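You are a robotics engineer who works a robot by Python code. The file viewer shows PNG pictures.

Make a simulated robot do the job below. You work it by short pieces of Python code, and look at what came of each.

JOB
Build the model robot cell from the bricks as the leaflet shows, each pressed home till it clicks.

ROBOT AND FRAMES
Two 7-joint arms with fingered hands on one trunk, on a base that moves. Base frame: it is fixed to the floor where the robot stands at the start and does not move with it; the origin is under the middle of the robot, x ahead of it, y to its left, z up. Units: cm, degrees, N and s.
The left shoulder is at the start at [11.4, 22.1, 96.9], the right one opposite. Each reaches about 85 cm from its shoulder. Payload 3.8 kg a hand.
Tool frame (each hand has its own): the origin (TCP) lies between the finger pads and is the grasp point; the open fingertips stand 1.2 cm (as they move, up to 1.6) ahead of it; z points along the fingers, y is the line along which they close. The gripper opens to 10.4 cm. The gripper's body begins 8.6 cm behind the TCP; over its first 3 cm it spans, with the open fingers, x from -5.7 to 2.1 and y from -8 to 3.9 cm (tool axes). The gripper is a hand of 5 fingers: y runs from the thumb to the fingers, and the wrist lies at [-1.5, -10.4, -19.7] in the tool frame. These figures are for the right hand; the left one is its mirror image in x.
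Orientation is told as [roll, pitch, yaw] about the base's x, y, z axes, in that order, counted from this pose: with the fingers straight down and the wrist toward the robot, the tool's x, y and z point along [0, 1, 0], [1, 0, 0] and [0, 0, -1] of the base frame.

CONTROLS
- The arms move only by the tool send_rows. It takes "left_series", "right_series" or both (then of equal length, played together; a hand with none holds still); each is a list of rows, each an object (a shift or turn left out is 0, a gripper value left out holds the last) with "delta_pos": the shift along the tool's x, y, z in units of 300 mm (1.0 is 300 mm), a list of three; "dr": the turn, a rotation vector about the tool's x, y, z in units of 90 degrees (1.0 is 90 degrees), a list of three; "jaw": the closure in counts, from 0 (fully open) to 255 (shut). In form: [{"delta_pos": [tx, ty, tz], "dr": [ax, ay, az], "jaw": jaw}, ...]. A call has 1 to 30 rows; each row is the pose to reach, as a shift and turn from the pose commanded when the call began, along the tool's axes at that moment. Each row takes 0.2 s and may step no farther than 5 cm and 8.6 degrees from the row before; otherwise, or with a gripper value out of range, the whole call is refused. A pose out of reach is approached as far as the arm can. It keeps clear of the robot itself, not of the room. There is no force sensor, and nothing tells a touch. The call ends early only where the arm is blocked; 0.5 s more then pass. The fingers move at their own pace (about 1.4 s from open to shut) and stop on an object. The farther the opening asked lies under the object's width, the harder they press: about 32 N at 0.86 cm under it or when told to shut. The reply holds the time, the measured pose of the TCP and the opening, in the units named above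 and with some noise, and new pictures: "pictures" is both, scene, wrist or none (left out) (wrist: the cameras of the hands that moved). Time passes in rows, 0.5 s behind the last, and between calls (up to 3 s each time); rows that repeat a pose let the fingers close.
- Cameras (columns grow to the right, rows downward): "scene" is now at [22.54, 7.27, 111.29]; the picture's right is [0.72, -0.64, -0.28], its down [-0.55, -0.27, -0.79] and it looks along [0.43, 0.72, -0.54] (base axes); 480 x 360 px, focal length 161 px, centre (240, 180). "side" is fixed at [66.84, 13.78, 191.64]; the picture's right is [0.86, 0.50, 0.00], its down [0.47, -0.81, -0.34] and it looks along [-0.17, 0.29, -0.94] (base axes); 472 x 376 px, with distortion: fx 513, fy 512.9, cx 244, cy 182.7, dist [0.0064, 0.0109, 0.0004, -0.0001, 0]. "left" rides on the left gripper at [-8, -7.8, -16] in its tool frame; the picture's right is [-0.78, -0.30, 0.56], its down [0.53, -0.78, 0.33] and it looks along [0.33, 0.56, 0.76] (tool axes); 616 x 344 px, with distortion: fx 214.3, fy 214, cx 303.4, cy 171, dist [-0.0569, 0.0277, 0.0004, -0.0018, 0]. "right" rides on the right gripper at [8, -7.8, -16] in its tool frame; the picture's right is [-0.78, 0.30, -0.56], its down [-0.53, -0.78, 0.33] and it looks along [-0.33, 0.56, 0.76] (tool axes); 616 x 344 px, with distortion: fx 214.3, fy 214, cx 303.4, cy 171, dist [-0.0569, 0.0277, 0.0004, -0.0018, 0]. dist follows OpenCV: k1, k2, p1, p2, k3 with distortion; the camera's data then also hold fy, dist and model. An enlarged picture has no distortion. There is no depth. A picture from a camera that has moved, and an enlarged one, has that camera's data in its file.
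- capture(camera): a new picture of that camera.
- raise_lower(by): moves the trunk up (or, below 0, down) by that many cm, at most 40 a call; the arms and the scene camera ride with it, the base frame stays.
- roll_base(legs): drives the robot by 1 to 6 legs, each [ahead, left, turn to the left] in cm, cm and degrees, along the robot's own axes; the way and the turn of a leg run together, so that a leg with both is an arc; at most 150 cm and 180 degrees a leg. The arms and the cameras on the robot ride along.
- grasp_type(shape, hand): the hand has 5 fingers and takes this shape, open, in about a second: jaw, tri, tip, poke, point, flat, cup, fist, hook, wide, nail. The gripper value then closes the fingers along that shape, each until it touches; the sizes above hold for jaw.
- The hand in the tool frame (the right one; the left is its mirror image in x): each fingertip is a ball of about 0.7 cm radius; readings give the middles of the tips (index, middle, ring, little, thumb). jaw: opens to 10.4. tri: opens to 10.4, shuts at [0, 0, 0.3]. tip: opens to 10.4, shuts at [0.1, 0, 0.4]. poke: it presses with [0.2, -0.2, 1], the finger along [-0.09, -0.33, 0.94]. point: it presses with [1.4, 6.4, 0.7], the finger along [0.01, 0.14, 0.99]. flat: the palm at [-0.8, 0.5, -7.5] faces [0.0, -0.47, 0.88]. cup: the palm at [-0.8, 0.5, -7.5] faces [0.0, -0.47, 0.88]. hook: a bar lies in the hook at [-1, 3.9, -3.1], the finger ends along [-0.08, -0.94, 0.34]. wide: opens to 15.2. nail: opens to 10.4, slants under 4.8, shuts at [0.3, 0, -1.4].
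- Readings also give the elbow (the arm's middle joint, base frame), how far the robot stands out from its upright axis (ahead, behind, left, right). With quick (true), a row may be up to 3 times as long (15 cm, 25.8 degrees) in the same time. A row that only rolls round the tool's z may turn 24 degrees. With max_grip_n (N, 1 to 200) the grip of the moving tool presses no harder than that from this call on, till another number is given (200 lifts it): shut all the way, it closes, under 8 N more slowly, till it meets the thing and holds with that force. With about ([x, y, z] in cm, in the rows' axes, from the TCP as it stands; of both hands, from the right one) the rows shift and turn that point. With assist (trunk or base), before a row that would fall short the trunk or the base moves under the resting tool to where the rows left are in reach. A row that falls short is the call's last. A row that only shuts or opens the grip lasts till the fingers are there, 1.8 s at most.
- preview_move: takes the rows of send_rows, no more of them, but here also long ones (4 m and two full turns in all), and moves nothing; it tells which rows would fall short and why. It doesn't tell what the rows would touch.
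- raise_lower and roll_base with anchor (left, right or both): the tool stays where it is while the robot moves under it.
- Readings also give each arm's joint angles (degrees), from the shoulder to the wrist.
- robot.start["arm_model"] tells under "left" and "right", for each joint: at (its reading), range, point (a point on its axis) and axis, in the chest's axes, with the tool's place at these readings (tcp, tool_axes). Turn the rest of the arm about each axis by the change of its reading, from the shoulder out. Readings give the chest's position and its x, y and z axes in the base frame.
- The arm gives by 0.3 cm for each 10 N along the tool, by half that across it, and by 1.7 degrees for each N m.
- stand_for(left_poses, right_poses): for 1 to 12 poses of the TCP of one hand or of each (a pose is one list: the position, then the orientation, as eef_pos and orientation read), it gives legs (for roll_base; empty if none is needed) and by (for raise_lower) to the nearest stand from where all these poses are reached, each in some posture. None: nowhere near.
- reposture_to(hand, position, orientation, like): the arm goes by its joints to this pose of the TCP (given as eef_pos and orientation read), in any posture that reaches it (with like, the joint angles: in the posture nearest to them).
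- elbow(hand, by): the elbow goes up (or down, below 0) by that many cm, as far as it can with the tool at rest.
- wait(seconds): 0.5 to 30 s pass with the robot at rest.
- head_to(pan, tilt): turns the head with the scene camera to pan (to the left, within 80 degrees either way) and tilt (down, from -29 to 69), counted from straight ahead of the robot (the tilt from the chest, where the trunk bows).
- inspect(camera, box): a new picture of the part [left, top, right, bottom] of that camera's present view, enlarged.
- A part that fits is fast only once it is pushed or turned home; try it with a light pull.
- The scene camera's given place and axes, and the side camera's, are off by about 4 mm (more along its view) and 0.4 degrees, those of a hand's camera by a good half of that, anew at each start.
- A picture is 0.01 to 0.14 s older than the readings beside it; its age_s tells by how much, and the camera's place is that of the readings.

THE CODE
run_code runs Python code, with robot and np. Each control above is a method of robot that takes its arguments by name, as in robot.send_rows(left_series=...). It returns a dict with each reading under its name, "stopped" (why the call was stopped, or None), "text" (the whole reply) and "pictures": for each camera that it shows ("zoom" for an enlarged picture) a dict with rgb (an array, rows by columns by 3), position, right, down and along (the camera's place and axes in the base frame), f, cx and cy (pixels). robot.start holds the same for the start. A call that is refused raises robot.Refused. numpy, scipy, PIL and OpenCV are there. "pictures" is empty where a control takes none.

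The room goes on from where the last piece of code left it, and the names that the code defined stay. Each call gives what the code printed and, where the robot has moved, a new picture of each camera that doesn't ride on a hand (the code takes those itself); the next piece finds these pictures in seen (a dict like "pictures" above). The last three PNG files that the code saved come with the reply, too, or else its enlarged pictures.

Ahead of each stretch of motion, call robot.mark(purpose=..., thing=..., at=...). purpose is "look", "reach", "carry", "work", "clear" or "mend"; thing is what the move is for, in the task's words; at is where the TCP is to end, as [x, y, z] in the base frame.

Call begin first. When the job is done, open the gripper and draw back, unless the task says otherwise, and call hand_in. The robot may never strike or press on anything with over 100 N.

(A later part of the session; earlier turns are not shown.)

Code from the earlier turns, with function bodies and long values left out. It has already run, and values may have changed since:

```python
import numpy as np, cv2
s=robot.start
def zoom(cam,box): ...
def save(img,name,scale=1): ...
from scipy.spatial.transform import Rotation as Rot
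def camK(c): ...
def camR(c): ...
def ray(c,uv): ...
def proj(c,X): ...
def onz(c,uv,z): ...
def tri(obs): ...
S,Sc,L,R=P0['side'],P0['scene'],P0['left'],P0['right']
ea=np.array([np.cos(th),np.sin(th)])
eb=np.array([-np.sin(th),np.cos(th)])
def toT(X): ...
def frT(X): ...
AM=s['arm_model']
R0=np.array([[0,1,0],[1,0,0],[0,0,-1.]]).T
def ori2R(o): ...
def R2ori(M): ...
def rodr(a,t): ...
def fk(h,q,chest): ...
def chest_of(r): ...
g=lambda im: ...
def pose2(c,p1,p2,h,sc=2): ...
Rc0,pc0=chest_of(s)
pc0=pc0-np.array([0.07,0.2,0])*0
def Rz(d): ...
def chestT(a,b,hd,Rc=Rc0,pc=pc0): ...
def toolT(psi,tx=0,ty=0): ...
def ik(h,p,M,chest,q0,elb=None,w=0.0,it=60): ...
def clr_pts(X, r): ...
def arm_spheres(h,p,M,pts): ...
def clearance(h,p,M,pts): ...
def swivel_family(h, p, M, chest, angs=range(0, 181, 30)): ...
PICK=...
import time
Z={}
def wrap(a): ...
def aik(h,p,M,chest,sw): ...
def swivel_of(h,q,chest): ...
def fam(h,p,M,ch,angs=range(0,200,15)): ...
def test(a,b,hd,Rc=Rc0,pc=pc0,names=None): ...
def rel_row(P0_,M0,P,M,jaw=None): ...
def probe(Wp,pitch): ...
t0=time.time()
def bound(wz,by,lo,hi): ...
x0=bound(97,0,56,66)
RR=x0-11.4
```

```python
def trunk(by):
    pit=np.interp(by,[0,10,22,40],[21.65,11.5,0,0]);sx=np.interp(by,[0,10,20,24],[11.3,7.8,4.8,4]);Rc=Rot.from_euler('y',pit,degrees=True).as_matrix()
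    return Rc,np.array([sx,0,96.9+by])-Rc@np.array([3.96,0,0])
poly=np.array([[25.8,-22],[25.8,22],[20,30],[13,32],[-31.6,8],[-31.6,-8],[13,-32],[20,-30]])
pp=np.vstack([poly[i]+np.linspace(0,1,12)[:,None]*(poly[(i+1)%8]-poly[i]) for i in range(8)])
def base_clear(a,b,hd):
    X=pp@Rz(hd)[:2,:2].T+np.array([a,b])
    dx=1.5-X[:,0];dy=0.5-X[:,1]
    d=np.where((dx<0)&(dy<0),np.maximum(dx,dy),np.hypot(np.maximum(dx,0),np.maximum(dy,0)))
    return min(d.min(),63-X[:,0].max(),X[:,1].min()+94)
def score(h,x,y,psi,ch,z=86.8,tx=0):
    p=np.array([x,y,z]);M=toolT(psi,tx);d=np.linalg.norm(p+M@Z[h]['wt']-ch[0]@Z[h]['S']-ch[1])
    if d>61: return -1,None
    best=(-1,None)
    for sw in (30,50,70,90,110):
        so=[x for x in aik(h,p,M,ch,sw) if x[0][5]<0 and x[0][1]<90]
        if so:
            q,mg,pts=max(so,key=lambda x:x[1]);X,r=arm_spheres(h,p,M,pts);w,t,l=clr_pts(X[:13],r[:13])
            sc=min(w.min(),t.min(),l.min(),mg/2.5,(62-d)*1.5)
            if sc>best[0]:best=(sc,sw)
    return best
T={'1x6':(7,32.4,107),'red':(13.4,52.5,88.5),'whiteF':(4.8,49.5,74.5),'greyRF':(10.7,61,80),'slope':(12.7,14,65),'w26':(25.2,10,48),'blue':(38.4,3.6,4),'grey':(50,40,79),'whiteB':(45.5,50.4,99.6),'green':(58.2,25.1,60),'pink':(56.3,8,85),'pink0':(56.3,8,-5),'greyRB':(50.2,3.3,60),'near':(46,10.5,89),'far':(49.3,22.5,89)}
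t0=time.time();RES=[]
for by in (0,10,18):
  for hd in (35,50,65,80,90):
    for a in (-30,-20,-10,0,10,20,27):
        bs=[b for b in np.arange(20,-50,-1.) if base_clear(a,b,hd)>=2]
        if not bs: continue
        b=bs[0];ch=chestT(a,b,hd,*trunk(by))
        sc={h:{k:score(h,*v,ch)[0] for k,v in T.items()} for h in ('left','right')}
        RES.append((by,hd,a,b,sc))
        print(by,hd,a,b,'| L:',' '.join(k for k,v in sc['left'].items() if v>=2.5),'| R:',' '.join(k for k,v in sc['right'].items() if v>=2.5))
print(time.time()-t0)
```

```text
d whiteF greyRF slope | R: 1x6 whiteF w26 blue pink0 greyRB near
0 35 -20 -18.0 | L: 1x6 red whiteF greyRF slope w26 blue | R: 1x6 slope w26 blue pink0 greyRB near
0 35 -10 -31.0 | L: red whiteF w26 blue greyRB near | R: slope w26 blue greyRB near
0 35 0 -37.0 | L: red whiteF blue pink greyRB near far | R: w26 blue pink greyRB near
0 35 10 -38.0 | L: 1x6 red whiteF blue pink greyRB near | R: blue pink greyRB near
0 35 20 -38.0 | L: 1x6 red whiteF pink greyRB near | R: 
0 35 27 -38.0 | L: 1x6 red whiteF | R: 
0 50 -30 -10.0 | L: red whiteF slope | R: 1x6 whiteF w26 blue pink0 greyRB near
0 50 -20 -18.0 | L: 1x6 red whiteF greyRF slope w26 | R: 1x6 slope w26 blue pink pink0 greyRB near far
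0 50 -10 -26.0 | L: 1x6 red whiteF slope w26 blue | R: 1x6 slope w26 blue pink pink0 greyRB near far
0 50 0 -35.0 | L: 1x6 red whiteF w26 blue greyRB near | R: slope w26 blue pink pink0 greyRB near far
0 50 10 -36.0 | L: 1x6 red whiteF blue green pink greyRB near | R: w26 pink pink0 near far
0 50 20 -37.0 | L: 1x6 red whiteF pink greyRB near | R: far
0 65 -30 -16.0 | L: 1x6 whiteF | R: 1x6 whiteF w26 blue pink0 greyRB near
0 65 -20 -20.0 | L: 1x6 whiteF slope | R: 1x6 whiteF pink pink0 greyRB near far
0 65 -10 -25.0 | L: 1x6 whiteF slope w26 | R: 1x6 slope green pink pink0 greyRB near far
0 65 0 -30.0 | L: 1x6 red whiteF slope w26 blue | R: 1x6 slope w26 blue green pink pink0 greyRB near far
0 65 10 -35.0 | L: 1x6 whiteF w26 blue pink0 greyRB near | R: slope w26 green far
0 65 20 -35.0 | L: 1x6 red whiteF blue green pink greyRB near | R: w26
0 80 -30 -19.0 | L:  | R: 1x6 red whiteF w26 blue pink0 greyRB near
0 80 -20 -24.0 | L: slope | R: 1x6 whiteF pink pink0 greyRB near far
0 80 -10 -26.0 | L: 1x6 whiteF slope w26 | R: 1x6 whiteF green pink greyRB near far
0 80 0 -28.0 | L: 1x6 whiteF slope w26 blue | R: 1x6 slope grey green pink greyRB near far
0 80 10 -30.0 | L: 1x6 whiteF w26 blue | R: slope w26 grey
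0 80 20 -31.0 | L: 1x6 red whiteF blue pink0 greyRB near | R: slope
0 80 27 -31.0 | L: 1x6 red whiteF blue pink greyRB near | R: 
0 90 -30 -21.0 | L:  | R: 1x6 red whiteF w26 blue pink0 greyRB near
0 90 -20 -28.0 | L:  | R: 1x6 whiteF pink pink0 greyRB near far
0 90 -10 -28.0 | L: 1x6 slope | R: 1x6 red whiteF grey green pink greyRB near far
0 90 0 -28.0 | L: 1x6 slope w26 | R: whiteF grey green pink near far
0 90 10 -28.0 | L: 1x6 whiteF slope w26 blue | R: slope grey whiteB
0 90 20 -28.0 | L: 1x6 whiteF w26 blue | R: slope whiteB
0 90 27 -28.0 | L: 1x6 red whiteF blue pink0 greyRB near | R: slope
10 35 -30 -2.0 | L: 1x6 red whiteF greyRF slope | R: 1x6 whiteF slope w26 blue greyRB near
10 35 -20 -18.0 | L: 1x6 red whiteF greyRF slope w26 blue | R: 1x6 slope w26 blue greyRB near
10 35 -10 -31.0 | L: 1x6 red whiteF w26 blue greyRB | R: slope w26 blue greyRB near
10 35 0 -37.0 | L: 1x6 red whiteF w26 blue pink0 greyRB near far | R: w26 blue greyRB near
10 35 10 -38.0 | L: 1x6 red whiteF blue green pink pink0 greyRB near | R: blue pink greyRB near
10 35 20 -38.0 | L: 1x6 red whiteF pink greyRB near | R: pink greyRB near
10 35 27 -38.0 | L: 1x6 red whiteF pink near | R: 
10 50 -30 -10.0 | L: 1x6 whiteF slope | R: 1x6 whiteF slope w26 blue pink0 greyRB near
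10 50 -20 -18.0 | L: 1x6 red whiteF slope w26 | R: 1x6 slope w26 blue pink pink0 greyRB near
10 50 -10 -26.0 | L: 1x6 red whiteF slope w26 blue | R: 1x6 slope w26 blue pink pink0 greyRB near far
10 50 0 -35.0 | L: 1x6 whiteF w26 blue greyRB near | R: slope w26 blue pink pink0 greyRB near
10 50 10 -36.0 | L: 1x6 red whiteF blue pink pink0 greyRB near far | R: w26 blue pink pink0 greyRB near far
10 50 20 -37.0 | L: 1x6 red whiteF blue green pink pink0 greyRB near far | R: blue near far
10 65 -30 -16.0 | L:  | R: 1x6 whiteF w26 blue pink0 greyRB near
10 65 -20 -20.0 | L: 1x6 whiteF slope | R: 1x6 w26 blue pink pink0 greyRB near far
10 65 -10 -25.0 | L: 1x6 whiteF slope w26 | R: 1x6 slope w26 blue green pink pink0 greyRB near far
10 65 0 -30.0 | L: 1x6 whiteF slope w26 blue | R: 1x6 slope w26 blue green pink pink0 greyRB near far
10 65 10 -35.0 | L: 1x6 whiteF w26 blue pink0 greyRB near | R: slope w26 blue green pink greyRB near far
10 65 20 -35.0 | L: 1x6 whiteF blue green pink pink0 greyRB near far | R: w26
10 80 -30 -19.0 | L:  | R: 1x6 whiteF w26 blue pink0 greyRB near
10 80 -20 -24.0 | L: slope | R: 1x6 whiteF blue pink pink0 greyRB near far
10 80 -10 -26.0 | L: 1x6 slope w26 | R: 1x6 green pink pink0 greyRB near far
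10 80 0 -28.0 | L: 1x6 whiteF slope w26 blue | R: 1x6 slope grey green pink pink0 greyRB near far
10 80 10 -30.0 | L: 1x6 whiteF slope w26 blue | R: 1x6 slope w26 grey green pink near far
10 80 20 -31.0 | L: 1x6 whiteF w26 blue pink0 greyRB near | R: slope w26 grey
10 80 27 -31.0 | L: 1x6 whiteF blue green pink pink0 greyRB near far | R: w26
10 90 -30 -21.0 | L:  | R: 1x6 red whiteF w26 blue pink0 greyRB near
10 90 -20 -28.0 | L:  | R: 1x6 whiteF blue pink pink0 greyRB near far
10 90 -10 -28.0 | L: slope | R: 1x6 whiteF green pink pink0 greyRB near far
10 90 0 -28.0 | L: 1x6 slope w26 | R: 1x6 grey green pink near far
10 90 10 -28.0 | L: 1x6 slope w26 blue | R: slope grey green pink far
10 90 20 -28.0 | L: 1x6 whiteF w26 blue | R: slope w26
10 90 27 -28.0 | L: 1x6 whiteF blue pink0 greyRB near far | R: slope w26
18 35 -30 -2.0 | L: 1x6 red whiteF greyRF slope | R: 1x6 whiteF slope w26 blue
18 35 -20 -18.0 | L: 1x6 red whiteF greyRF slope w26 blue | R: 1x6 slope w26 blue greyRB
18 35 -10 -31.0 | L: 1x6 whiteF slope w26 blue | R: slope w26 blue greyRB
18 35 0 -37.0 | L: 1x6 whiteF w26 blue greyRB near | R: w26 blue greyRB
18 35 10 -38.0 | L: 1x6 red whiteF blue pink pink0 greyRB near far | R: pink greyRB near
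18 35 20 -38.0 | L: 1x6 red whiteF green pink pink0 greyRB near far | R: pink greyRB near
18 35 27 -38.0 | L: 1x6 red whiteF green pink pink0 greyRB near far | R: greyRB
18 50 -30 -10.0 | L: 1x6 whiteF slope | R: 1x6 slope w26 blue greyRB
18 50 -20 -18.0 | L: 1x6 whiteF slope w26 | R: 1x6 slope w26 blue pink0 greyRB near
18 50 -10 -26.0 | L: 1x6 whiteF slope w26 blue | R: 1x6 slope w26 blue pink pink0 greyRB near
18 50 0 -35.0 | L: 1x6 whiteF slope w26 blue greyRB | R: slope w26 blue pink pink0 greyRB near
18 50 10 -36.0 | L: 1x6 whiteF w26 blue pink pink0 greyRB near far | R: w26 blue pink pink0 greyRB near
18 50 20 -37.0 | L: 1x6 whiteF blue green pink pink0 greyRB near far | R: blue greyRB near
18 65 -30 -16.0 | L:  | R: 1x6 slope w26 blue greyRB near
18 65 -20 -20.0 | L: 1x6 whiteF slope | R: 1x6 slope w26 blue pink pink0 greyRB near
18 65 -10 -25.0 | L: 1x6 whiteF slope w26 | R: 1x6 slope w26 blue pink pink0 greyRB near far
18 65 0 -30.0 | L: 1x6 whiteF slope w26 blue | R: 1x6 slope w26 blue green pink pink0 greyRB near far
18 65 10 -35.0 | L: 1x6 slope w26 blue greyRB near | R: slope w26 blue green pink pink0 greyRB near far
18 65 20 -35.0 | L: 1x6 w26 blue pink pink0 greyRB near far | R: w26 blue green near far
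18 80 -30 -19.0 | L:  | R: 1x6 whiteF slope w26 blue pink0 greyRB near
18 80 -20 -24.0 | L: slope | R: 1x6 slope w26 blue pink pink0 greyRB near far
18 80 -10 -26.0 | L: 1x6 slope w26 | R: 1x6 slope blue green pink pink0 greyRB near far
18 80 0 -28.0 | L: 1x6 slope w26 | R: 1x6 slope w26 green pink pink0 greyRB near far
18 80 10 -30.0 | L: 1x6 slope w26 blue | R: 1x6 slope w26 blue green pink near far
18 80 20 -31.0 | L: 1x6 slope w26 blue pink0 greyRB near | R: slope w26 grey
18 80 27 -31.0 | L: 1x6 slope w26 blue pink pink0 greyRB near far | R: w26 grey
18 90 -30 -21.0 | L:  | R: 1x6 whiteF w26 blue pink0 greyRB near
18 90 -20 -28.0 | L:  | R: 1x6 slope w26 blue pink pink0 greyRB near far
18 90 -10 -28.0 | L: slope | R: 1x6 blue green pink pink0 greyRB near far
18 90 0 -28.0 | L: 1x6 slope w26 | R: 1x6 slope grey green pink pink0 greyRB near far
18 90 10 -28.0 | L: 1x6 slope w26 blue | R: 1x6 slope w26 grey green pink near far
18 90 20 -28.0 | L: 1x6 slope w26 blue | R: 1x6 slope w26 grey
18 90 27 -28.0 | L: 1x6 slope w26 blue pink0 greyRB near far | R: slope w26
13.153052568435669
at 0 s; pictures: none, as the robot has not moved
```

```python
T['redP']=(44.4,17.8,89);T['green']=(58.2,25.1,55)
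need=['red','1x6','whiteF','blue','pink','green','greyRB','w26','slope','near','far','grey']
t0=time.time();RES=[]
for by in (0,4,8,12):
  for hd in (60,70,80,90,100,110):
    for a in range(-30,6,5):
        bs=[b for b in np.arange(20,-50,-0.5) if base_clear(a,b,hd)>=2]
        b=bs[0];ch=chestT(a,b,hd,*trunk(by))
        sc={k:score('right',*T[k],ch)[0] for k in need}
        RES.append((sum(min(v,3.) for v in sc.values()),by,hd,a,b,sc))
RES.sort(key=lambda x:-x[0])
for r in RES[:25]: print(round(r[0],1),r[1:5],' '.join('%s:%.1f'%kv for kv in r[5].items()))
print()
for r in [r for r in RES if r[5]['red']>1.5 and r[5]['far']>2][:8]: print(round(r[0],1),r[1:5],' '.join('%s:%.1f'%kv for kv in r[5].items()))
```

```text
26.3 (0, 70, 0, np.float64(-28.0)) red:-1.0 1x6:4.2 whiteF:-1.0 blue:2.4 pink:3.5 green:6.5 greyRB:4.1 w26:2.8 slope:7.5 near:6.8 far:5.6 grey:2.1
24.0 (0, 60, -5, np.float64(-27.0)) red:-1.0 1x6:6.6 whiteF:-1.0 blue:4.5 pink:4.6 green:7.5 greyRB:9.0 w26:5.0 slope:8.5 near:9.7 far:9.7 grey:-1.0
24.0 (4, 60, -10, np.float64(-25.0)) red:-1.0 1x6:8.0 whiteF:-1.0 blue:6.1 pink:5.5 green:5.0 greyRB:12.0 w26:3.9 slope:6.0 near:13.0 far:10.4 grey:-1.0
24.0 (4, 60, -5, np.float64(-27.0)) red:-1.0 1x6:7.4 whiteF:-1.0 blue:5.9 pink:4.9 green:7.5 greyRB:9.4 w26:5.2 slope:8.6 near:10.7 far:9.7 grey:-1.0
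24.0 (4, 60, 0, np.float64(-31.0)) red:-1.0 1x6:3.6 whiteF:-1.0 blue:4.4 pink:4.2 green:6.7 greyRB:6.5 w26:8.9 slope:12.3 near:8.3 far:9.3 grey:-1.0
24.0 (4, 100, -5, np.float64(-31.0)) red:3.1 1x6:4.8 whiteF:6.2 blue:-1.0 pink:5.3 green:7.7 greyRB:7.2 w26:-1.0 slope:-1.0 near:9.8 far:10.0 grey:5.4
24.0 (4, 110, -5, np.float64(-33.5)) red:3.5 1x6:3.1 whiteF:6.6 blue:-1.0 pink:5.7 green:6.5 greyRB:9.2 w26:-1.0 slope:-1.0 near:9.9 far:7.1 grey:3.9
24.0 (8, 60, -10, np.float64(-25.0)) red:-1.0 1x6:8.8 whiteF:-1.0 blue:6.9 pink:5.8 green:3.3 greyRB:12.8 w26:4.6 slope:6.6 near:13.1 far:10.2 grey:-1.0
24.0 (8, 60, -5, np.float64(-27.0)) red:-1.0 1x6:8.3 whiteF:-1.0 blue:7.2 pink:5.1 green:5.8 greyRB:10.2 w26:5.8 slope:9.1 near:12.5 far:10.2 grey:-1.0
24.0 (8, 60, 0, np.float64(-31.0)) red:-1.0 1x6:3.0 whiteF:-1.0 blue:5.8 pink:4.5 green:5.0 greyRB:8.7 w26:9.5 slope:12.2 near:9.7 far:9.6 grey:-1.0
24.0 (8, 70, 0, np.float64(-28.0)) red:-1.0 1x6:6.0 whiteF:-1.0 blue:3.6 pink:4.5 green:7.0 greyRB:4.9 w26:3.4 slope:8.0 near:9.7 far:9.2 grey:-1.0
24.0 (8, 70, 5, np.float64(-30.5)) red:-1.0 1x6:6.2 whiteF:-1.0 blue:4.1 pink:3.9 green:6.4 greyRB:3.7 w26:6.5 slope:11.2 near:5.6 far:5.9 grey:-1.0
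24.0 (12, 60, -5, np.float64(-27.0)) red:-1.0 1x6:8.0 whiteF:-1.0 blue:8.3 pink:5.4 green:3.8 greyRB:11.4 w26:6.9 slope:10.0 near:13.0 far:10.4 grey:-1.0
24.0 (12, 70, 0, np.float64(-28.0)) red:-1.0 1x6:6.9 whiteF:-1.0 blue:4.7 pink:4.8 green:7.8 greyRB:6.0 w26:4.4 slope:8.9 near:10.9 far:9.5 grey:-1.0
24.0 (12, 70, 5, np.float64(-30.5)) red:-1.0 1x6:6.3 whiteF:-1.0 blue:5.4 pink:4.1 green:7.2 greyRB:4.8 w26:7.4 slope:12.5 near:8.0 far:7.9 grey:-1.0
24.0 (12, 70, -5, np.float64(-26.5)) red:-1.0 1x6:7.4 whiteF:-1.0 blue:3.2 pink:5.4 green:8.4 greyRB:8.5 w26:3.0 slope:6.2 near:13.0 far:10.2 grey:-1.0
24.0 (8, 110, -5, np.float64(-33.5)) red:3.0 1x6:3.7 whiteF:6.3 blue:-1.0 pink:6.0 green:8.3 greyRB:8.8 w26:-1.0 slope:-1.0 near:11.4 far:8.7 grey:3.1
23.9 (0, 60, 0, np.float64(-31.0)) red:-1.0 1x6:3.9 whiteF:-1.0 blue:2.9 pink:3.9 green:7.1 greyRB:5.0 w26:8.7 slope:10.8 near:6.9 far:8.4 grey:-1.0
23.9 (8, 110, 0, np.float64(-33.5)) red:2.9 1x6:4.1 whiteF:4.8 blue:-1.0 pink:5.5 green:7.6 greyRB:4.7 w26:-1.0 slope:-1.0 near:8.0 far:8.1 grey:7.5
23.9 (0, 90, -10, np.float64(-27.5)) red:2.9 1x6:5.4 whiteF:5.8 blue:-1.0 pink:5.6 green:8.1 greyRB:8.1 w26:-1.0 slope:-1.0 near:8.7 far:10.1 grey:3.3
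23.7 (4, 70, 0, np.float64(-28.0)) red:-1.0 1x6:5.1 whiteF:-1.0 blue:2.8 pink:4.2 green:6.8 greyRB:4.3 w26:2.8 slope:7.5 near:8.2 far:7.4 grey:-1.0
23.6 (4, 110, -15, np.float64(-32.5)) red:4.2 1x6:4.7 whiteF:8.5 blue:2.8 pink:7.1 green:2.8 greyRB:10.1 w26:-1.0 slope:-1.0 near:10.5 far:8.2 grey:-1.0
23.5 (4, 70, 5, np.float64(-30.5)) red:-1.0 1x6:5.2 whiteF:-1.0 blue:2.6 pink:3.6 green:5.4 greyRB:3.0 w26:5.9 slope:9.7 near:3.6 far:4.7 grey:-1.0
23.5 (4, 90, -5, np.float64(-27.5)) red:2.5 1x6:4.2 whiteF:5.2 blue:-1.0 pink:5.1 green:7.3 greyRB:5.6 w26:-1.0 slope:-1.0 near:8.8 far:9.7 grey:6.9
23.5 (4, 60, -15, np.float64(-22.0)) red:-1.0 1x6:8.6 whiteF:-1.0 blue:3.9 pink:6.2 green:2.9 greyRB:14.7 w26:2.6 slope:3.2 near:13.9 far:9.6 grey:-1.0

24.0 (4, 100, -5, np.float64(-31.0)) red:3.1 1x6:4.8 whiteF:6.2 blue:-1.0 pink:5.3 green:7.7 greyRB:7.2 w26:-1.0 slope:-1.0 near:9.8 far:10.0 grey:5.4
24.0 (4, 110, -5, np.float64(-33.5)) red:3.5 1x6:3.1 whiteF:6.6 blue:-1.0 pink:5.7 green:6.5 greyRB:9.2 w26:-1.0 slope:-1.0 near:9.9 far:7.1 grey:3.9
24.0 (8, 110, -5, np.float64(-33.5)) red:3.0 1x6:3.7 whiteF:6.3 blue:-1.0 pink:6.0 green:8.3 greyRB:8.8 w26:-1.0 slope:-1.0 near:11.4 far:8.7 grey:3.1
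23.9 (8, 110, 0, np.float64(-33.5)) red:2.9 1x6:4.1 whiteF:4.8 blue:-1.0 pink:5.5 green:7.6 greyRB:4.7 w26:-1.0 slope:-1.0 near:8.0 far:8.1 grey:7.5
23.9 (0, 90, -10, np.float64(-27.5)) red:2.9 1x6:5.4 whiteF:5.8 blue:-1.0 pink:5.6 green:8.1 greyRB:8.1 w26:-1.0 slope:-1.0 near:8.7 far:10.1 grey:3.3
23.6 (4, 110, -15, np.float64(-32.5)) red:4.2 1x6:4.7 whiteF:8.5 blue:2.8 pink:7.1 green:2.8 greyRB:10.1 w26:-1.0 slope:-1.0 near:10.5 far:8.2 grey:-1.0
23.5 (4, 90, -5, np.float64(-27.5)) red:2.5 1x6:4.2 whiteF:5.2 blue:-1.0 pink:5.1 green:7.3 greyRB:5.6 w26:-1.0 slope:-1.0 near:8.8 far:9.7 grey:6.9
23.5 (8, 110, -15, np.float64(-32.5)) red:2.8 1x6:6.2 whiteF:9.0 blue:3.9 pink:7.1 green:2.7 greyRB:10.2 w26:-1.0 slope:-1.0 near:11.5 far:9.2 grey:-1.0
at 0 s; pictures: none, as the robot has not moved
```

```python
zl=zoom('scene',[290,300,370,360])
save(g(zl['rgb']),'a.png',2)
def on_a(c,uv,a):
    o,v=ray(c,uv);oT=toT(o);vT=np.array([v[:2]@ea,v[:2]@eb,v[2]]);return oT+vT*(a-oT[0])/vT[0]
for uv in [(316,337),(325,341),(338,349),(319,359),(335,359)]:
    print(uv,on_a(Sc,uv,1.5),on_a(Sc,uv,3),on_a(Sc,uv,4.5))
def se2exp(pose,leg,t=1):
    x,y,hd=pose;vx,vy,w=leg[0]*t,leg[1]*t,np.radians(leg[2]*t)
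    if abs(w)<1e-6:d=np.array([vx,vy])
    else:d=np.array([[np.sin(w),-(1-np.cos(w))],[1-np.cos(w),np.sin(w)]])@np.array([vx,vy])/w
    d=Rz(hd)[:2,:2]@d;return np.array([x+d[0],y+d[1],hd+leg[2]*t])
def se2log(p0,p1):
    d=Rz(-p0[2])[:2,:2]@(np.array(p1[:2])-np.array(p0[:2]));w=np.radians(p1[2]-p0[2])
    if abs(w)>1e-6:d=np.linalg.solve(np.array([[np.sin(w),-(1-np.cos(w))],[1-np.cos(w),np.sin(w)]])/w,d)
    return [float(d[0]),float(d[1]),float(p1[2]-p0[2])]
def baseT(r):
    x,y,hd=r['robot x, y, heading'];p=toT([x,y,0]);return np.array([p[0],p[1],hd-18.8])
b0=baseT(s);leg=se2log(b0,[1,-28.5,78]);print(b0,leg)
for t in np.linspace(0,1,11):
    b=se2exp(b0,leg,t);print(b,round(base_clear(*b),1),end=' ')
    print([ (Rz(b[2])@np.array(x)+[b[0],b[1],0]).round(0) for x in ([56,4,116],[36,45,112],[36.4,-24.7,118])])
```

```text
(316, 337) [ 1.5   4.14 74.21] [ 3.    4.58 66.1 ] [ 4.5   5.03 58.  ]
(325, 341) [ 1.5   2.87 74.83] [ 3.    3.03 66.86] [ 4.5  3.2 58.9]
(338, 349) [ 1.5   1.15 74.34] [ 3.    0.93 66.27] [ 4.5   0.72 58.2 ]
(319, 359) [ 1.5   4.   55.97] [ 3.    4.41 43.89] [ 4.5   4.83 31.8 ]
(335, 359) [ 1.5   1.27 65.95] [ 3.    1.08 56.04] [ 4.5   0.9  46.13]
[-28.92   2.66 -18.8 ] [11.996522103769353, -47.298057052228565, 96.8]
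[-28.92   2.66 -18.8 ] -1.1 [array([ 25., -12., 116.]), array([ 20.,  34., 112.]), array([ -2., -32., 118.])]
[-28.89  -2.21  -9.12] 1.4 [array([ 27.,  -7., 116.]), array([ 14.,  37., 112.]), array([  3., -32., 118.])]
[-28.05  -7.01   0.56] 3.8 [array([ 28.,  -2., 116.]), array([  8.,  38., 112.]), array([  9., -31., 118.])]
[-26.41 -11.6   10.24] 3.9 [array([ 28.,   2., 116.]), array([  1.,  39., 112.]), array([ 14., -29., 118.])]
[-24.03 -15.85  19.92] 3.8 [array([ 27.,   7., 116.]), array([ -6.,  39., 112.]), array([ 19., -27., 118.])]
[-20.96 -19.64  29.6 ] 3.7 [array([ 26.,  11., 116.]), array([-12.,  37., 112.]), array([ 23., -23., 118.])]
[-17.3  -22.86  39.28] 3.5 [array([ 24.,  16., 116.]), array([-18.,  35., 112.]), array([ 27., -19., 118.])]
[-13.15 -25.42  48.96] 3.4 [array([ 21.,  19., 116.]), array([-23.,  31., 112.]), array([ 29., -14., 118.])]
[ -8.63 -27.24  58.64] 3.2 [array([ 17.,  23., 116.]), array([-28.,  27., 112.]), array([ 31.,  -9., 118.])]
[ -3.87 -28.28  68.32] 2.9 [array([ 13.,  25., 116.]), array([-32.,  22., 112.]), array([ 33.,  -4., 118.])]
[  1.  -28.5  78. ] 2.7 [array([  9.,  27., 116.]), array([-36.,  16., 112.]), array([ 33.,   2., 118.])]
at 0 s; pictures: a.png
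```

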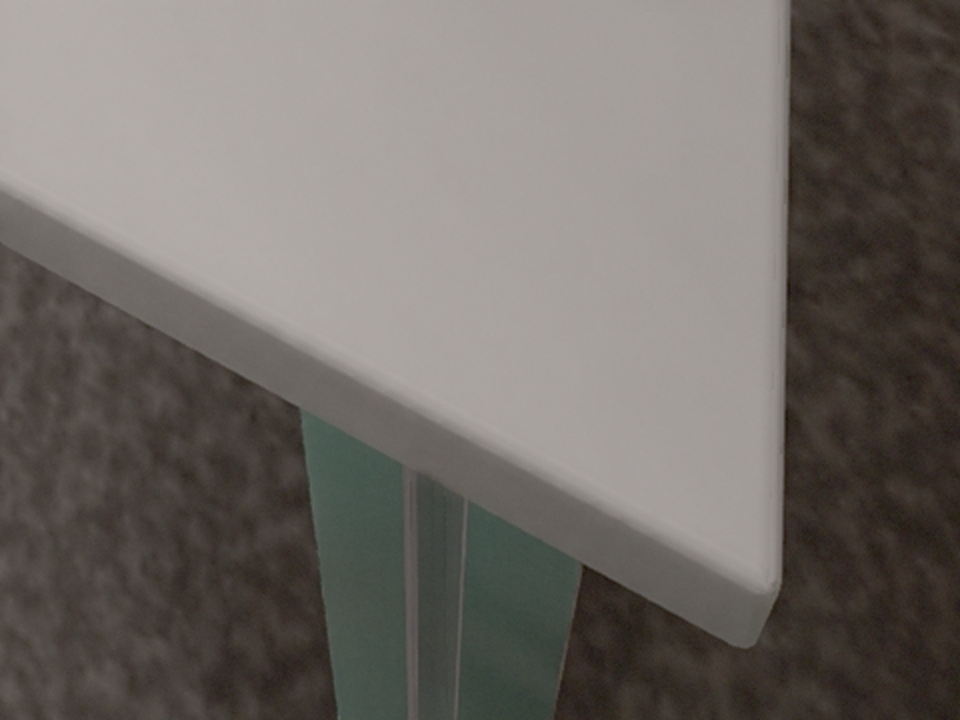

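```python
def show(r,keys=('time_s','right_eef_pos','right_orientation','right_gripper_width','right_joint angles','right_elbow')):
    print('stopped:',r['stopped'],'|',' | '.join('%s %s'%(k.replace('right_',''),r.get(k)) for k in keys))
robot.mark(purpose='reach',thing='dark grey 2x4 brick',at=list(map(float,frT([50,40,86.3]))))
r=robot.raise_lower(by=6);print(r['text'])
r=robot.roll_base(legs=[leg]);print(r['text']);print(baseT(r))
last=r
```

```text
time_s: 1.3
left_eef_pos: [29.76, 45.42, 112.67]
left_orientation: [-0.2, 0.2, -0.1]
left_gripper_width: 10.37
left_shape: jaw
left_fingertips: [[-0.62, 5.77, 0.26], [1.11, 5.87, 0.32], [2.81, 5.94, -0.03], [4.29, 5.77, -1.85], [-0.01, -5.88, 0.24]]
left_joint angles: [-40.8, 77.3, 121.0, 113.7, 102.8, -115.1, 14.1]
left_elbow: [4.67, 51.28, 103.17]
right_eef_pos: [49.69, 3.66, 116.75]
right_orientation: [0.0, 0.1, 0.1]
right_gripper_width: 10.35
right_shape: jaw
right_fingertips: [[0.63, 5.84, 0.28], [-1.11, 5.87, 0.41], [-2.82, 5.91, -0.05], [-4.32, 5.69, -1.93], [-0.03, -5.87, 0.24]]
right_joint angles: [128.8, 8.7, -59.6, 82.1, 71.0, -115.0, 65.4]
right_elbow: [35.0, -23.94, 117.35]
trunk travel left (down, up): [-13.5, 32.1]
robot x, y, heading: [0.07, 0.2, -0.0]
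stands out: [57.3, 31.6, 57.3, 31.3]
chest position: [4.91, -0.05, 105.31]
chest axes: [[0.963, -0.0001, -0.2697], [0.0, 1.0, -0.0002], [0.2697, 0.0002, 0.963]]
head pan, tilt: [50.4, 20.3]
time_s: 6.0
left_eef_pos: [-10.59, 3.36, 112.73]
left_orientation: [-0.1, 0.0, 98.2]
left_gripper_width: 10.37
left_shape: jaw
left_fingertips: [[-0.62, 5.77, 0.26], [1.11, 5.87, 0.32], [2.81, 5.94, -0.03], [4.29, 5.77, -1.85], [-0.01, -5.88, 0.24]]
left_joint angles: [-40.7, 77.3, 121.1, 113.7, 102.8, -115.0, 14.1]
left_elbow: [-12.85, -22.46, 103.32]
right_eef_pos: [27.66, 29.0, 117.04]
right_orientation: [-0.1, -0.1, 98.5]
right_gripper_width: 10.35
right_shape: jaw
right_fingertips: [[0.63, 5.84, 0.28], [-1.11, 5.87, 0.41], [-2.82, 5.91, -0.05], [-4.32, 5.69, -1.93], [-0.03, -5.87, 0.24]]
right_joint angles: [129.0, 8.5, -59.6, 81.8, 70.9, -115.0, 65.3]
right_elbow: [57.38, 18.33, 117.01]
trunk travel left (down, up): [-13.3, 32.3]
robot x, y, heading: [38.58, -19.37, 98.2]
stands out: [57.2, 36.2, 57.3, 35.2]
chest position: [37.72, -14.74, 105.25]
chest axes: [[-0.139, 0.953, -0.269], [-0.9895, -0.1444, -0.0004], [-0.0393, 0.2662, 0.9631]]
head pan, tilt: [50.4, 20.3]
cut short: leg 1
[  1.23 -28.28  79.4 ]
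at 6 s; pictures: scene, side
```

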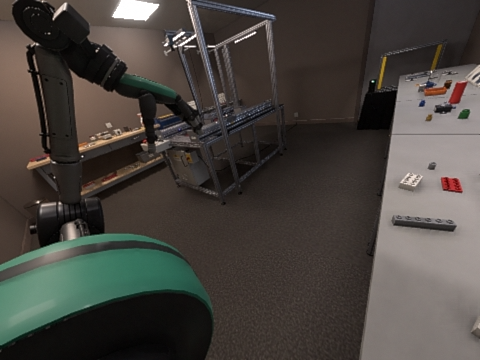

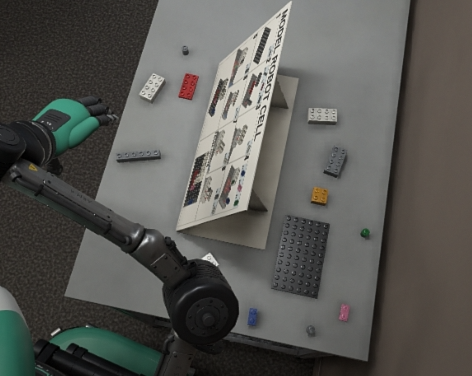

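```python
print({k:v for k,v in last.items() if k in('stopped','cut short')})
robot.mark(purpose='look',thing='base plate',at=last['right_eef_pos'])
r=robot.head_to(pan=-32,tilt=22);last=r
Sc=r['pictures']['scene'];print({a:b for a,b in Sc.items() if a!='rgb'},toT(Sc['position']))
zb=zoom('side',[0,270,240,376]);save(g(zb['rgb']),'b.png',2)
```

```text
{'stopped': None, 'cut short': 'leg 1'}
{'position': array([ 40.56,   1.01, 118.87]), 'right': array([ 0.91, -0.38,  0.14]), 'down': array([-0.12, -0.58, -0.81]), 'along': array([ 0.39,  0.72, -0.57]), 'f': 161.3, 'cx': 240.0, 'cy': 180.0, 'age_s': 0.05} [  9.68  -9.62 118.87]
at 8 s; pictures: scene, side, b.png
```

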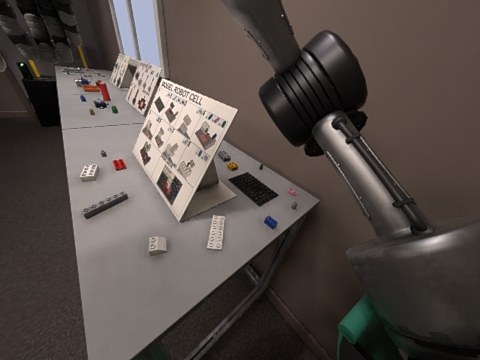

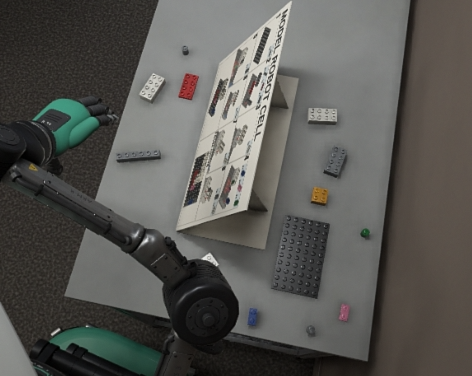

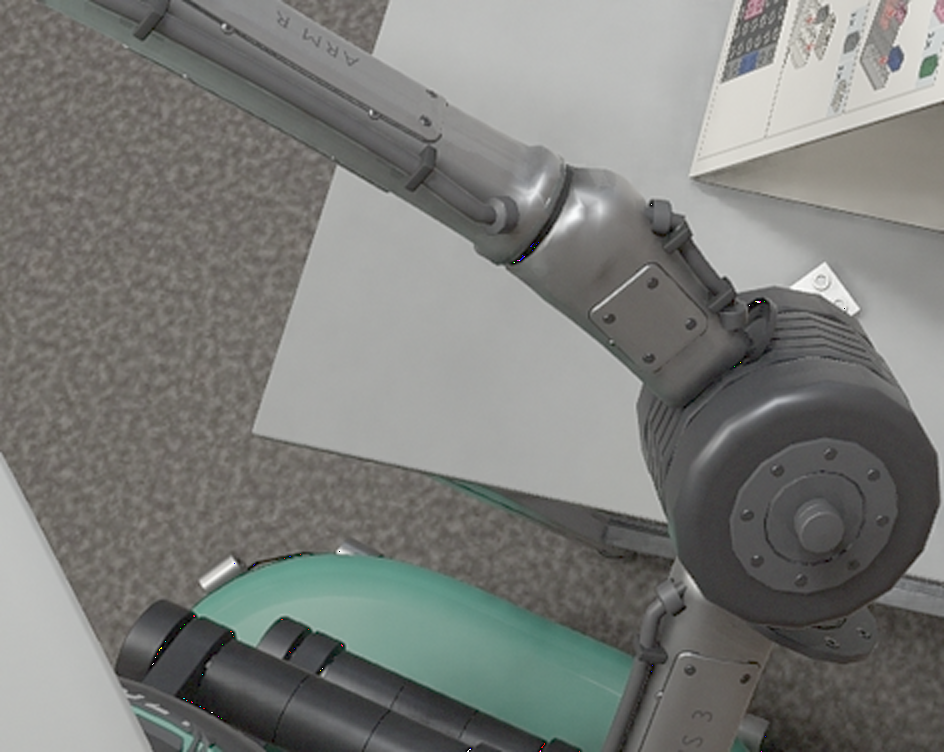

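```python
from scipy.interpolate import PchipInterpolator
RT=Rz(18.8)   # table axes in base
def pose_of(r,h='right'):
    return toT(r[h+'_eef_pos']), RT.T@ori2R(r[h+'_orientation'])
def chest_T(r):
    Rc,pc=chest_of(r);return RT.T@Rc,toT(pc)
def ang_of(M):
    # psi, tx, ty
    e=Rot.from_matrix(M@R0.T).as_euler('xyz',degrees=True);return np.array([e[2],e[1],e[0]])
def Mof(psi,pitch=0,roll=0): return ori2R([roll,pitch,psi])
def make_path(p0,M0,wps,v=3.5,w=6.5,ease=True,nmin=2):
    # wps: (a,b,z,psi,pitch,roll); smooth curve, eased ends
    a0=ang_of(M0);W=[np.r_[p0,a0]]+[np.array(list(x)+[0]*(6-len(x)),float) for x in wps];W=np.array(W)
    W[:,3]=np.degrees(np.unwrap(np.radians(W[:,3])))
    seg=np.maximum(np.linalg.norm(np.diff(W[:,:3],axis=0),axis=1)/v,np.linalg.norm(np.diff(W[:,3:],axis=0),axis=1)/w)+1e-3
    u=np.r_[0,np.cumsum(seg)];f=PchipInterpolator(u,W) if len(W)>2 else (lambda t:W[0]+np.outer(np.atleast_1d(t)/u[-1],W[1]-W[0]))
    uu=np.linspace(0,u[-1],400);X=f(uu);ds=np.maximum(np.linalg.norm(np.diff(X[:,:3],axis=0),axis=1)/v,np.linalg.norm(np.diff(X[:,3:],axis=0),axis=1)/w)+1e-9;S_=np.r_[0,np.cumsum(ds)]
    n=max(nmin,int(np.ceil(S_[-1]+(1.6 if ease else 0))))
    sp=np.ones(n)
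    if ease and n>=3:
        sp[0]=0.55;sp[-1]=0.35
        if n>=5: sp[-2]=0.7
    t=np.cumsum(sp)/sp.sum()*S_[-1];Y=f(np.interp(t,S_,uu))
    return [(y[:3],Mof(*y[3:])) for y in Y]
def sim(path,r,verbose=True,sw=None):
    ch=chest_T(r);q=np.array(r['right_joint angles'],float);worst=np.array([99,99,99.])
    for i,(p,M) in enumerate(path):
        q,e,pts=ik('right',p,M,ch,q)
        c=clearance('right',p,M,pts);worst=np.minimum(worst,c)
        if verbose:print(i,p.round(1),ang_of(M).round(0),'q',q.round(0),'e%.1f'%e,'sw%.0f'%swivel_of('right',q,ch),'elb',pts[3].round(0),c.round(1))
    return worst
CP,CM=pose_of(last);print(CP,ang_of(CM))
path=make_path(CP,CM,[(24,13,111,80),(41,11,101,82),(47,18,95,84)])
sim(path,last)
```

```text
[  6.53  21.02 117.04] [79.5  0.   0. ]
0 [  8.   20.1 116.7] [80.  0.  0.] q [ 129.   13.  -60.   86.   74. -115.   66.] e0.0 sw83 elb [ 33.   1. 117.] [25.3 20.9 11.6]
1 [ 10.8  18.4 115.9] [80.  0.  0.] q [ 129.   19.  -60.   93.   77. -115.   68.] e0.0 sw84 elb [ 36.  -0. 117.] [22.2 21.  12.5]
2 [ 13.6  16.9 115.1] [80.  0.  0.] q [ 128.   26.  -60.  100.   80. -115.   69.] e0.0 sw83 elb [ 39.  -1. 116.] [19.2 21.  13.5]
3 [ 16.4  15.5 114.1] [80.  0.  0.] q [ 126.   32.  -58.  106.   82. -115.   68.] e0.0 sw81 elb [ 42.  -3. 115.] [16.5 20.8 13.3]
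4 [ 19.3  14.3 113. ] [80.  0.  0.] q [ 124.   38.  -57.  111.   83. -115.   67.] e0.0 sw79 elb [ 44.  -4. 113.] [14.  20.6 10.3]
5 [ 22.2  13.4 111.8] [80.  0.  0.] q [ 121.   44.  -55.  115.   84. -114.   65.] e0.0 sw77 elb [ 47.  -6. 112.] [11.7 20.5  7.3]
6 [ 25.2  12.8 110.5] [80.  0.  0.] q [ 118.   51.  -53.  119.   84. -112.   61.] e0.0 sw74 elb [ 49.  -9. 110.] [ 9.6 20.4  4.5]
7 [ 28.1  12.3 109. ] [80.  0.  0.] q [ 115.   58.  -52.  121.   85. -109.   57.] e0.0 sw73 elb [ 51. -11. 109.] [ 7.8 20.4  2.3]
8 [ 31.   11.9 107.5] [81.  0.  0.] q [ 111.   65.  -50.  123.   85. -105.   53.] e0.0 sw72 elb [ 52. -14. 108.] [ 6.3 20.8  2. ]
9 [ 33.9  11.5 105.9] [81.  0.  0.] q [ 108.   72.  -50.  125.   86. -101.   48.] e0.0 sw72 elb [ 53. -18. 107.] [ 5.3 21.9  0.5]
10 [ 36.7  11.2 104.1] [81.  0.  0.] q [104.  78. -49. 126.  86. -95.  43.] e0.0 sw73 elb [ 54. -21. 106.] [ 4.8 22.7  2.6]
11 [ 39.4  11.  102.2] [82.  0.  0.] q [101.  85. -50. 126.  87. -89.  38.] e0.0 sw75 elb [ 54. -24. 106.] [ 4.6 22.7  5.1]
12 [ 42.   11.2 100.2] [82.  0.  0.] q [ 98.  90. -52. 125.  87. -83.  33.] e0.0 sw78 elb [ 54. -27. 106.] [ 4.7 22.7  7.3]
13 [44.  12.9 98.3] [83.  0.  0.] q [ 95.  90. -54. 121.  86. -79.  29.] e0.0 sw79 elb [ 54. -27. 105.] [ 4.7 22.7  8.8]
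14 [45.6 15.3 96.7] [83.  0.  0.] q [ 93.  87. -56. 116.  83. -76.  26.] e0.0 sw79 elb [ 54. -25. 105.] [ 4.6 22.4  6.6]
15 [46.6 17.1 95.6] [84.  0.  0.] q [ 92.  85. -57. 112.  82. -75.  24.] e0.0 sw79 elb [ 54. -24. 105.] [ 4.6 21.1  5.2]
16 [47. 18. 95.] [84.  0.  0.] q [ 92.  83. -58. 110.  81. -74.  23.] e0.0 sw79 elb [ 54. -23. 104.] [ 4.6 20.5  4.6]
at 8 s; pictures: none, as the robot has not moved
```

```python
LOG=[]
def send(path,jaw=None,pictures='none',**kw):
    global CP,CM,last
    out=None
    jl=jaw if isinstance(jaw,(list,np.ndarray)) else [jaw]*len(path)
    for i in range(0,len(path),30):
        ch=path[i:i+30]
        rows=[rel_row(CP,CM,p,M,j) for (p,M),j in zip(ch,jl[i:i+30])]
        out=robot.send_rows(right_series=rows,**kw);last=out
        CP,CM=np.array(ch[-1][0],float),ch[-1][1]
        p,M=pose_of(out);LOG.append((CP.copy(),CM.copy(),out))
        extra={k:v for k,v in out.items() if k not in s and k!='pictures'}
        print('t',out['time_s'],'stop',out['stopped'],extra,'\n cmd',CP,ang_of(CM),'meas-cmd',p-CP,Rot.from_matrix(M@CM.T).as_rotvec(degrees=True),'w',out['right_gripper_width'],'q',out['right_joint angles'],'elb',toT(out['right_elbow']).round(0),'sw %.0f'%swivel_of('right',out['right_joint angles'],chest_T(out)))
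        if out['stopped'] or extra: print(out['text']);break
    return out
def mark(purpose,thing,p): robot.mark(purpose=purpose,thing=thing,at=[round(float(x),1) for x in frT(np.array(p,float)[:3])])
path=make_path(CP,CM,[(22,10,110,80),(36,7,103,82),(45,10.5,97,84),(48,18,94,84)])
print(sim(path,last,False))
mark('reach','dark grey 2x4 brick',[50,40,86.3])
r=robot.grasp_type(shape='tri',hand='right');print(r['right_fingertips'],r['right_gripper_width'],pose_of(r)[0])
if sim(path,last,False).min()>2.5:
    r=send(path)
    c=robot.capture(camera='right')['pictures']['right'];save(c['rgb'],'a.png',2)
```

```text
[ 4.57 20.15  4.72]
[[0.99, 5.82, 0.3], [-0.89, 5.99, 0.44], [-2.51, -0.75, -5.24], [-3.7, -0.94, -5.62], [-0.03, -5.87, 0.24]] 10.18 [  6.53  21.02 117.04]
t 12.9 stop None {"right joints allow a turn about the tool's z of": [160.0, -120.0]} 
 cmd [48. 18. 94.] [84.  0.  0.] meas-cmd [ 0.12  0.03 -0.08] [-0.1   0.01  0.  ] w 10.18 q [113.5, 85.0, -83.1, 109.5, 82.6, -69.2, 21.6] elb [ 54. -24. 105.] sw 83
time_s: 12.9
left_eef_pos: [-10.55, 3.39, 112.76]
left_orientation: [-0.1, 0.0, 98.2]
left_gripper_width: 10.37
left_shape: jaw
left_fingertips: [[-0.62, 5.77, 0.26], [1.11, 5.87, 0.32], [2.81, 5.94, -0.03], [4.29, 5.77, -1.85], [-0.01, -5.88, 0.24]]
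left_joint angles: [-40.9, 77.0, 120.9, 114.0, 102.8, -114.7, 14.0]
left_elbow: [-12.67, -22.78, 103.58]
right_eef_pos: [68.04, 39.58, 93.92]
right_orientation: [0.0, 0.1, 102.8]
right_gripper_width: 10.18
right_shape: tri
right_fingertips: [[0.99, 5.82, 0.3], [-0.89, 5.99, 0.44], [-2.46, -0.69, -5.49], [-3.62, -0.8, -6.04], [0.01, -6.02, 0.23]]
right_joint angles: [113.5, 85.0, -83.1, 109.5, 82.6, -69.2, 21.6]
right_elbow: [86.99, 1.8, 105.3]
right joints allow a turn about the tool's z of: [160.0, -120.0]
trunk travel left (down, up): [-13.3, 32.3]
robot x, y, heading: [38.57, -19.37, 98.2]
stands out: [62.0, 36.2, 57.3, 57.3]
chest position: [37.92, -14.77, 105.37]
chest axes: [[-0.1386, 0.9537, -0.2668], [-0.9896, -0.1438, 0.0], [-0.0384, 0.2641, 0.9637]]
head pan, tilt: [-31.9, 22.1]
at 13 s; pictures: scene, side, a.png
```

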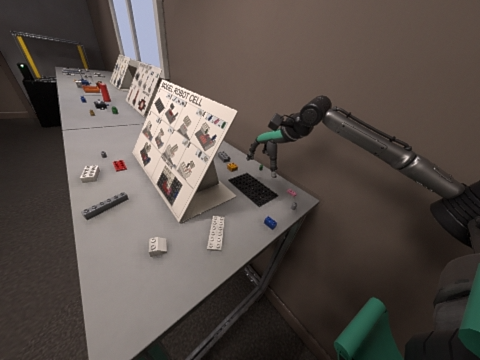

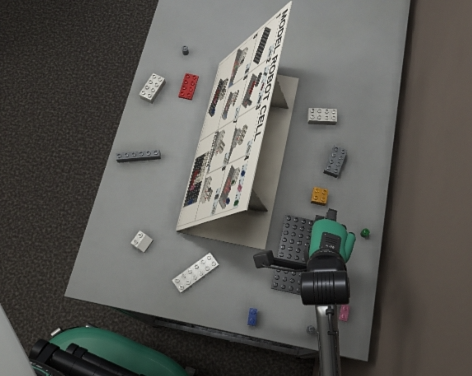

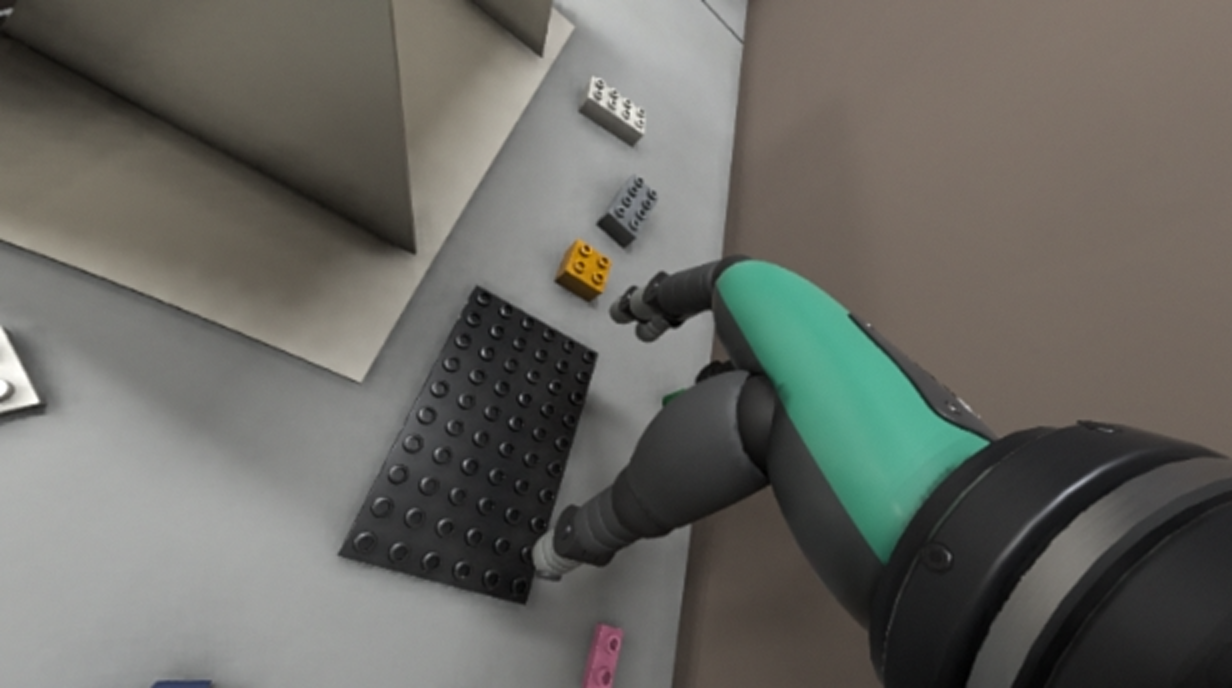

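```python
def zoom_at(cam,X,k,camd=None):
    # enlarge k times round table-frame point X
    c=camd if camd is not None else robot.capture(camera=cam)['pictures'][cam]
    H,W=c['rgb'].shape[:2];u,v=proj(c,frT(np.array(X,float)))[0];w,h=W/k/2,H/k/2
    u=np.clip(u,w,W-w);v=np.clip(v,h,H-h)
    return zoom(cam,[float(u-w),float(v-h),float(u+w),float(v+h)])
V1=dict(r=last,full=c)
V1['z']=[zoom_at('right',X,k,c) for X,k in [([46,13,86],3),([46,22,86],4),([49,36,86],4),([45.5,50,86],6)]]
print({a:b for a,b in V1['z'][0].items() if a!='rgb'},{a:b for a,b in c.items() if a!='rgb'})
for n,z in zip('abc',V1['z']): save(g(z['rgb']),n+'.png',2)
```

```text
{'position': array([ 62.1 ,  30.23, 109.88]), 'right': array([0.69, 0.46, 0.56]), 'down': array([ 0.69, -0.64, -0.33]), 'along': array([ 0.2 ,  0.62, -0.76]), 'f': 627.4, 'cx': 532.2, 'cy': -97.6, 'age_s': 0.027} {'position': array([ 62.1 ,  30.23, 109.88]), 'right': array([0.69, 0.46, 0.56]), 'down': array([ 0.69, -0.64, -0.33]), 'along': array([ 0.2 ,  0.62, -0.76]), 'f': 214.3, 'cx': 303.4, 'cy': 171.0, 'fy': 214.0, 'dist': array([-0.06,  0.03,  0.  , -0.  ,  0.  ]), 'model': 'radial', 'age_s': 0.027}
at 13 s; pictures: a.png, b.png, c.png
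```

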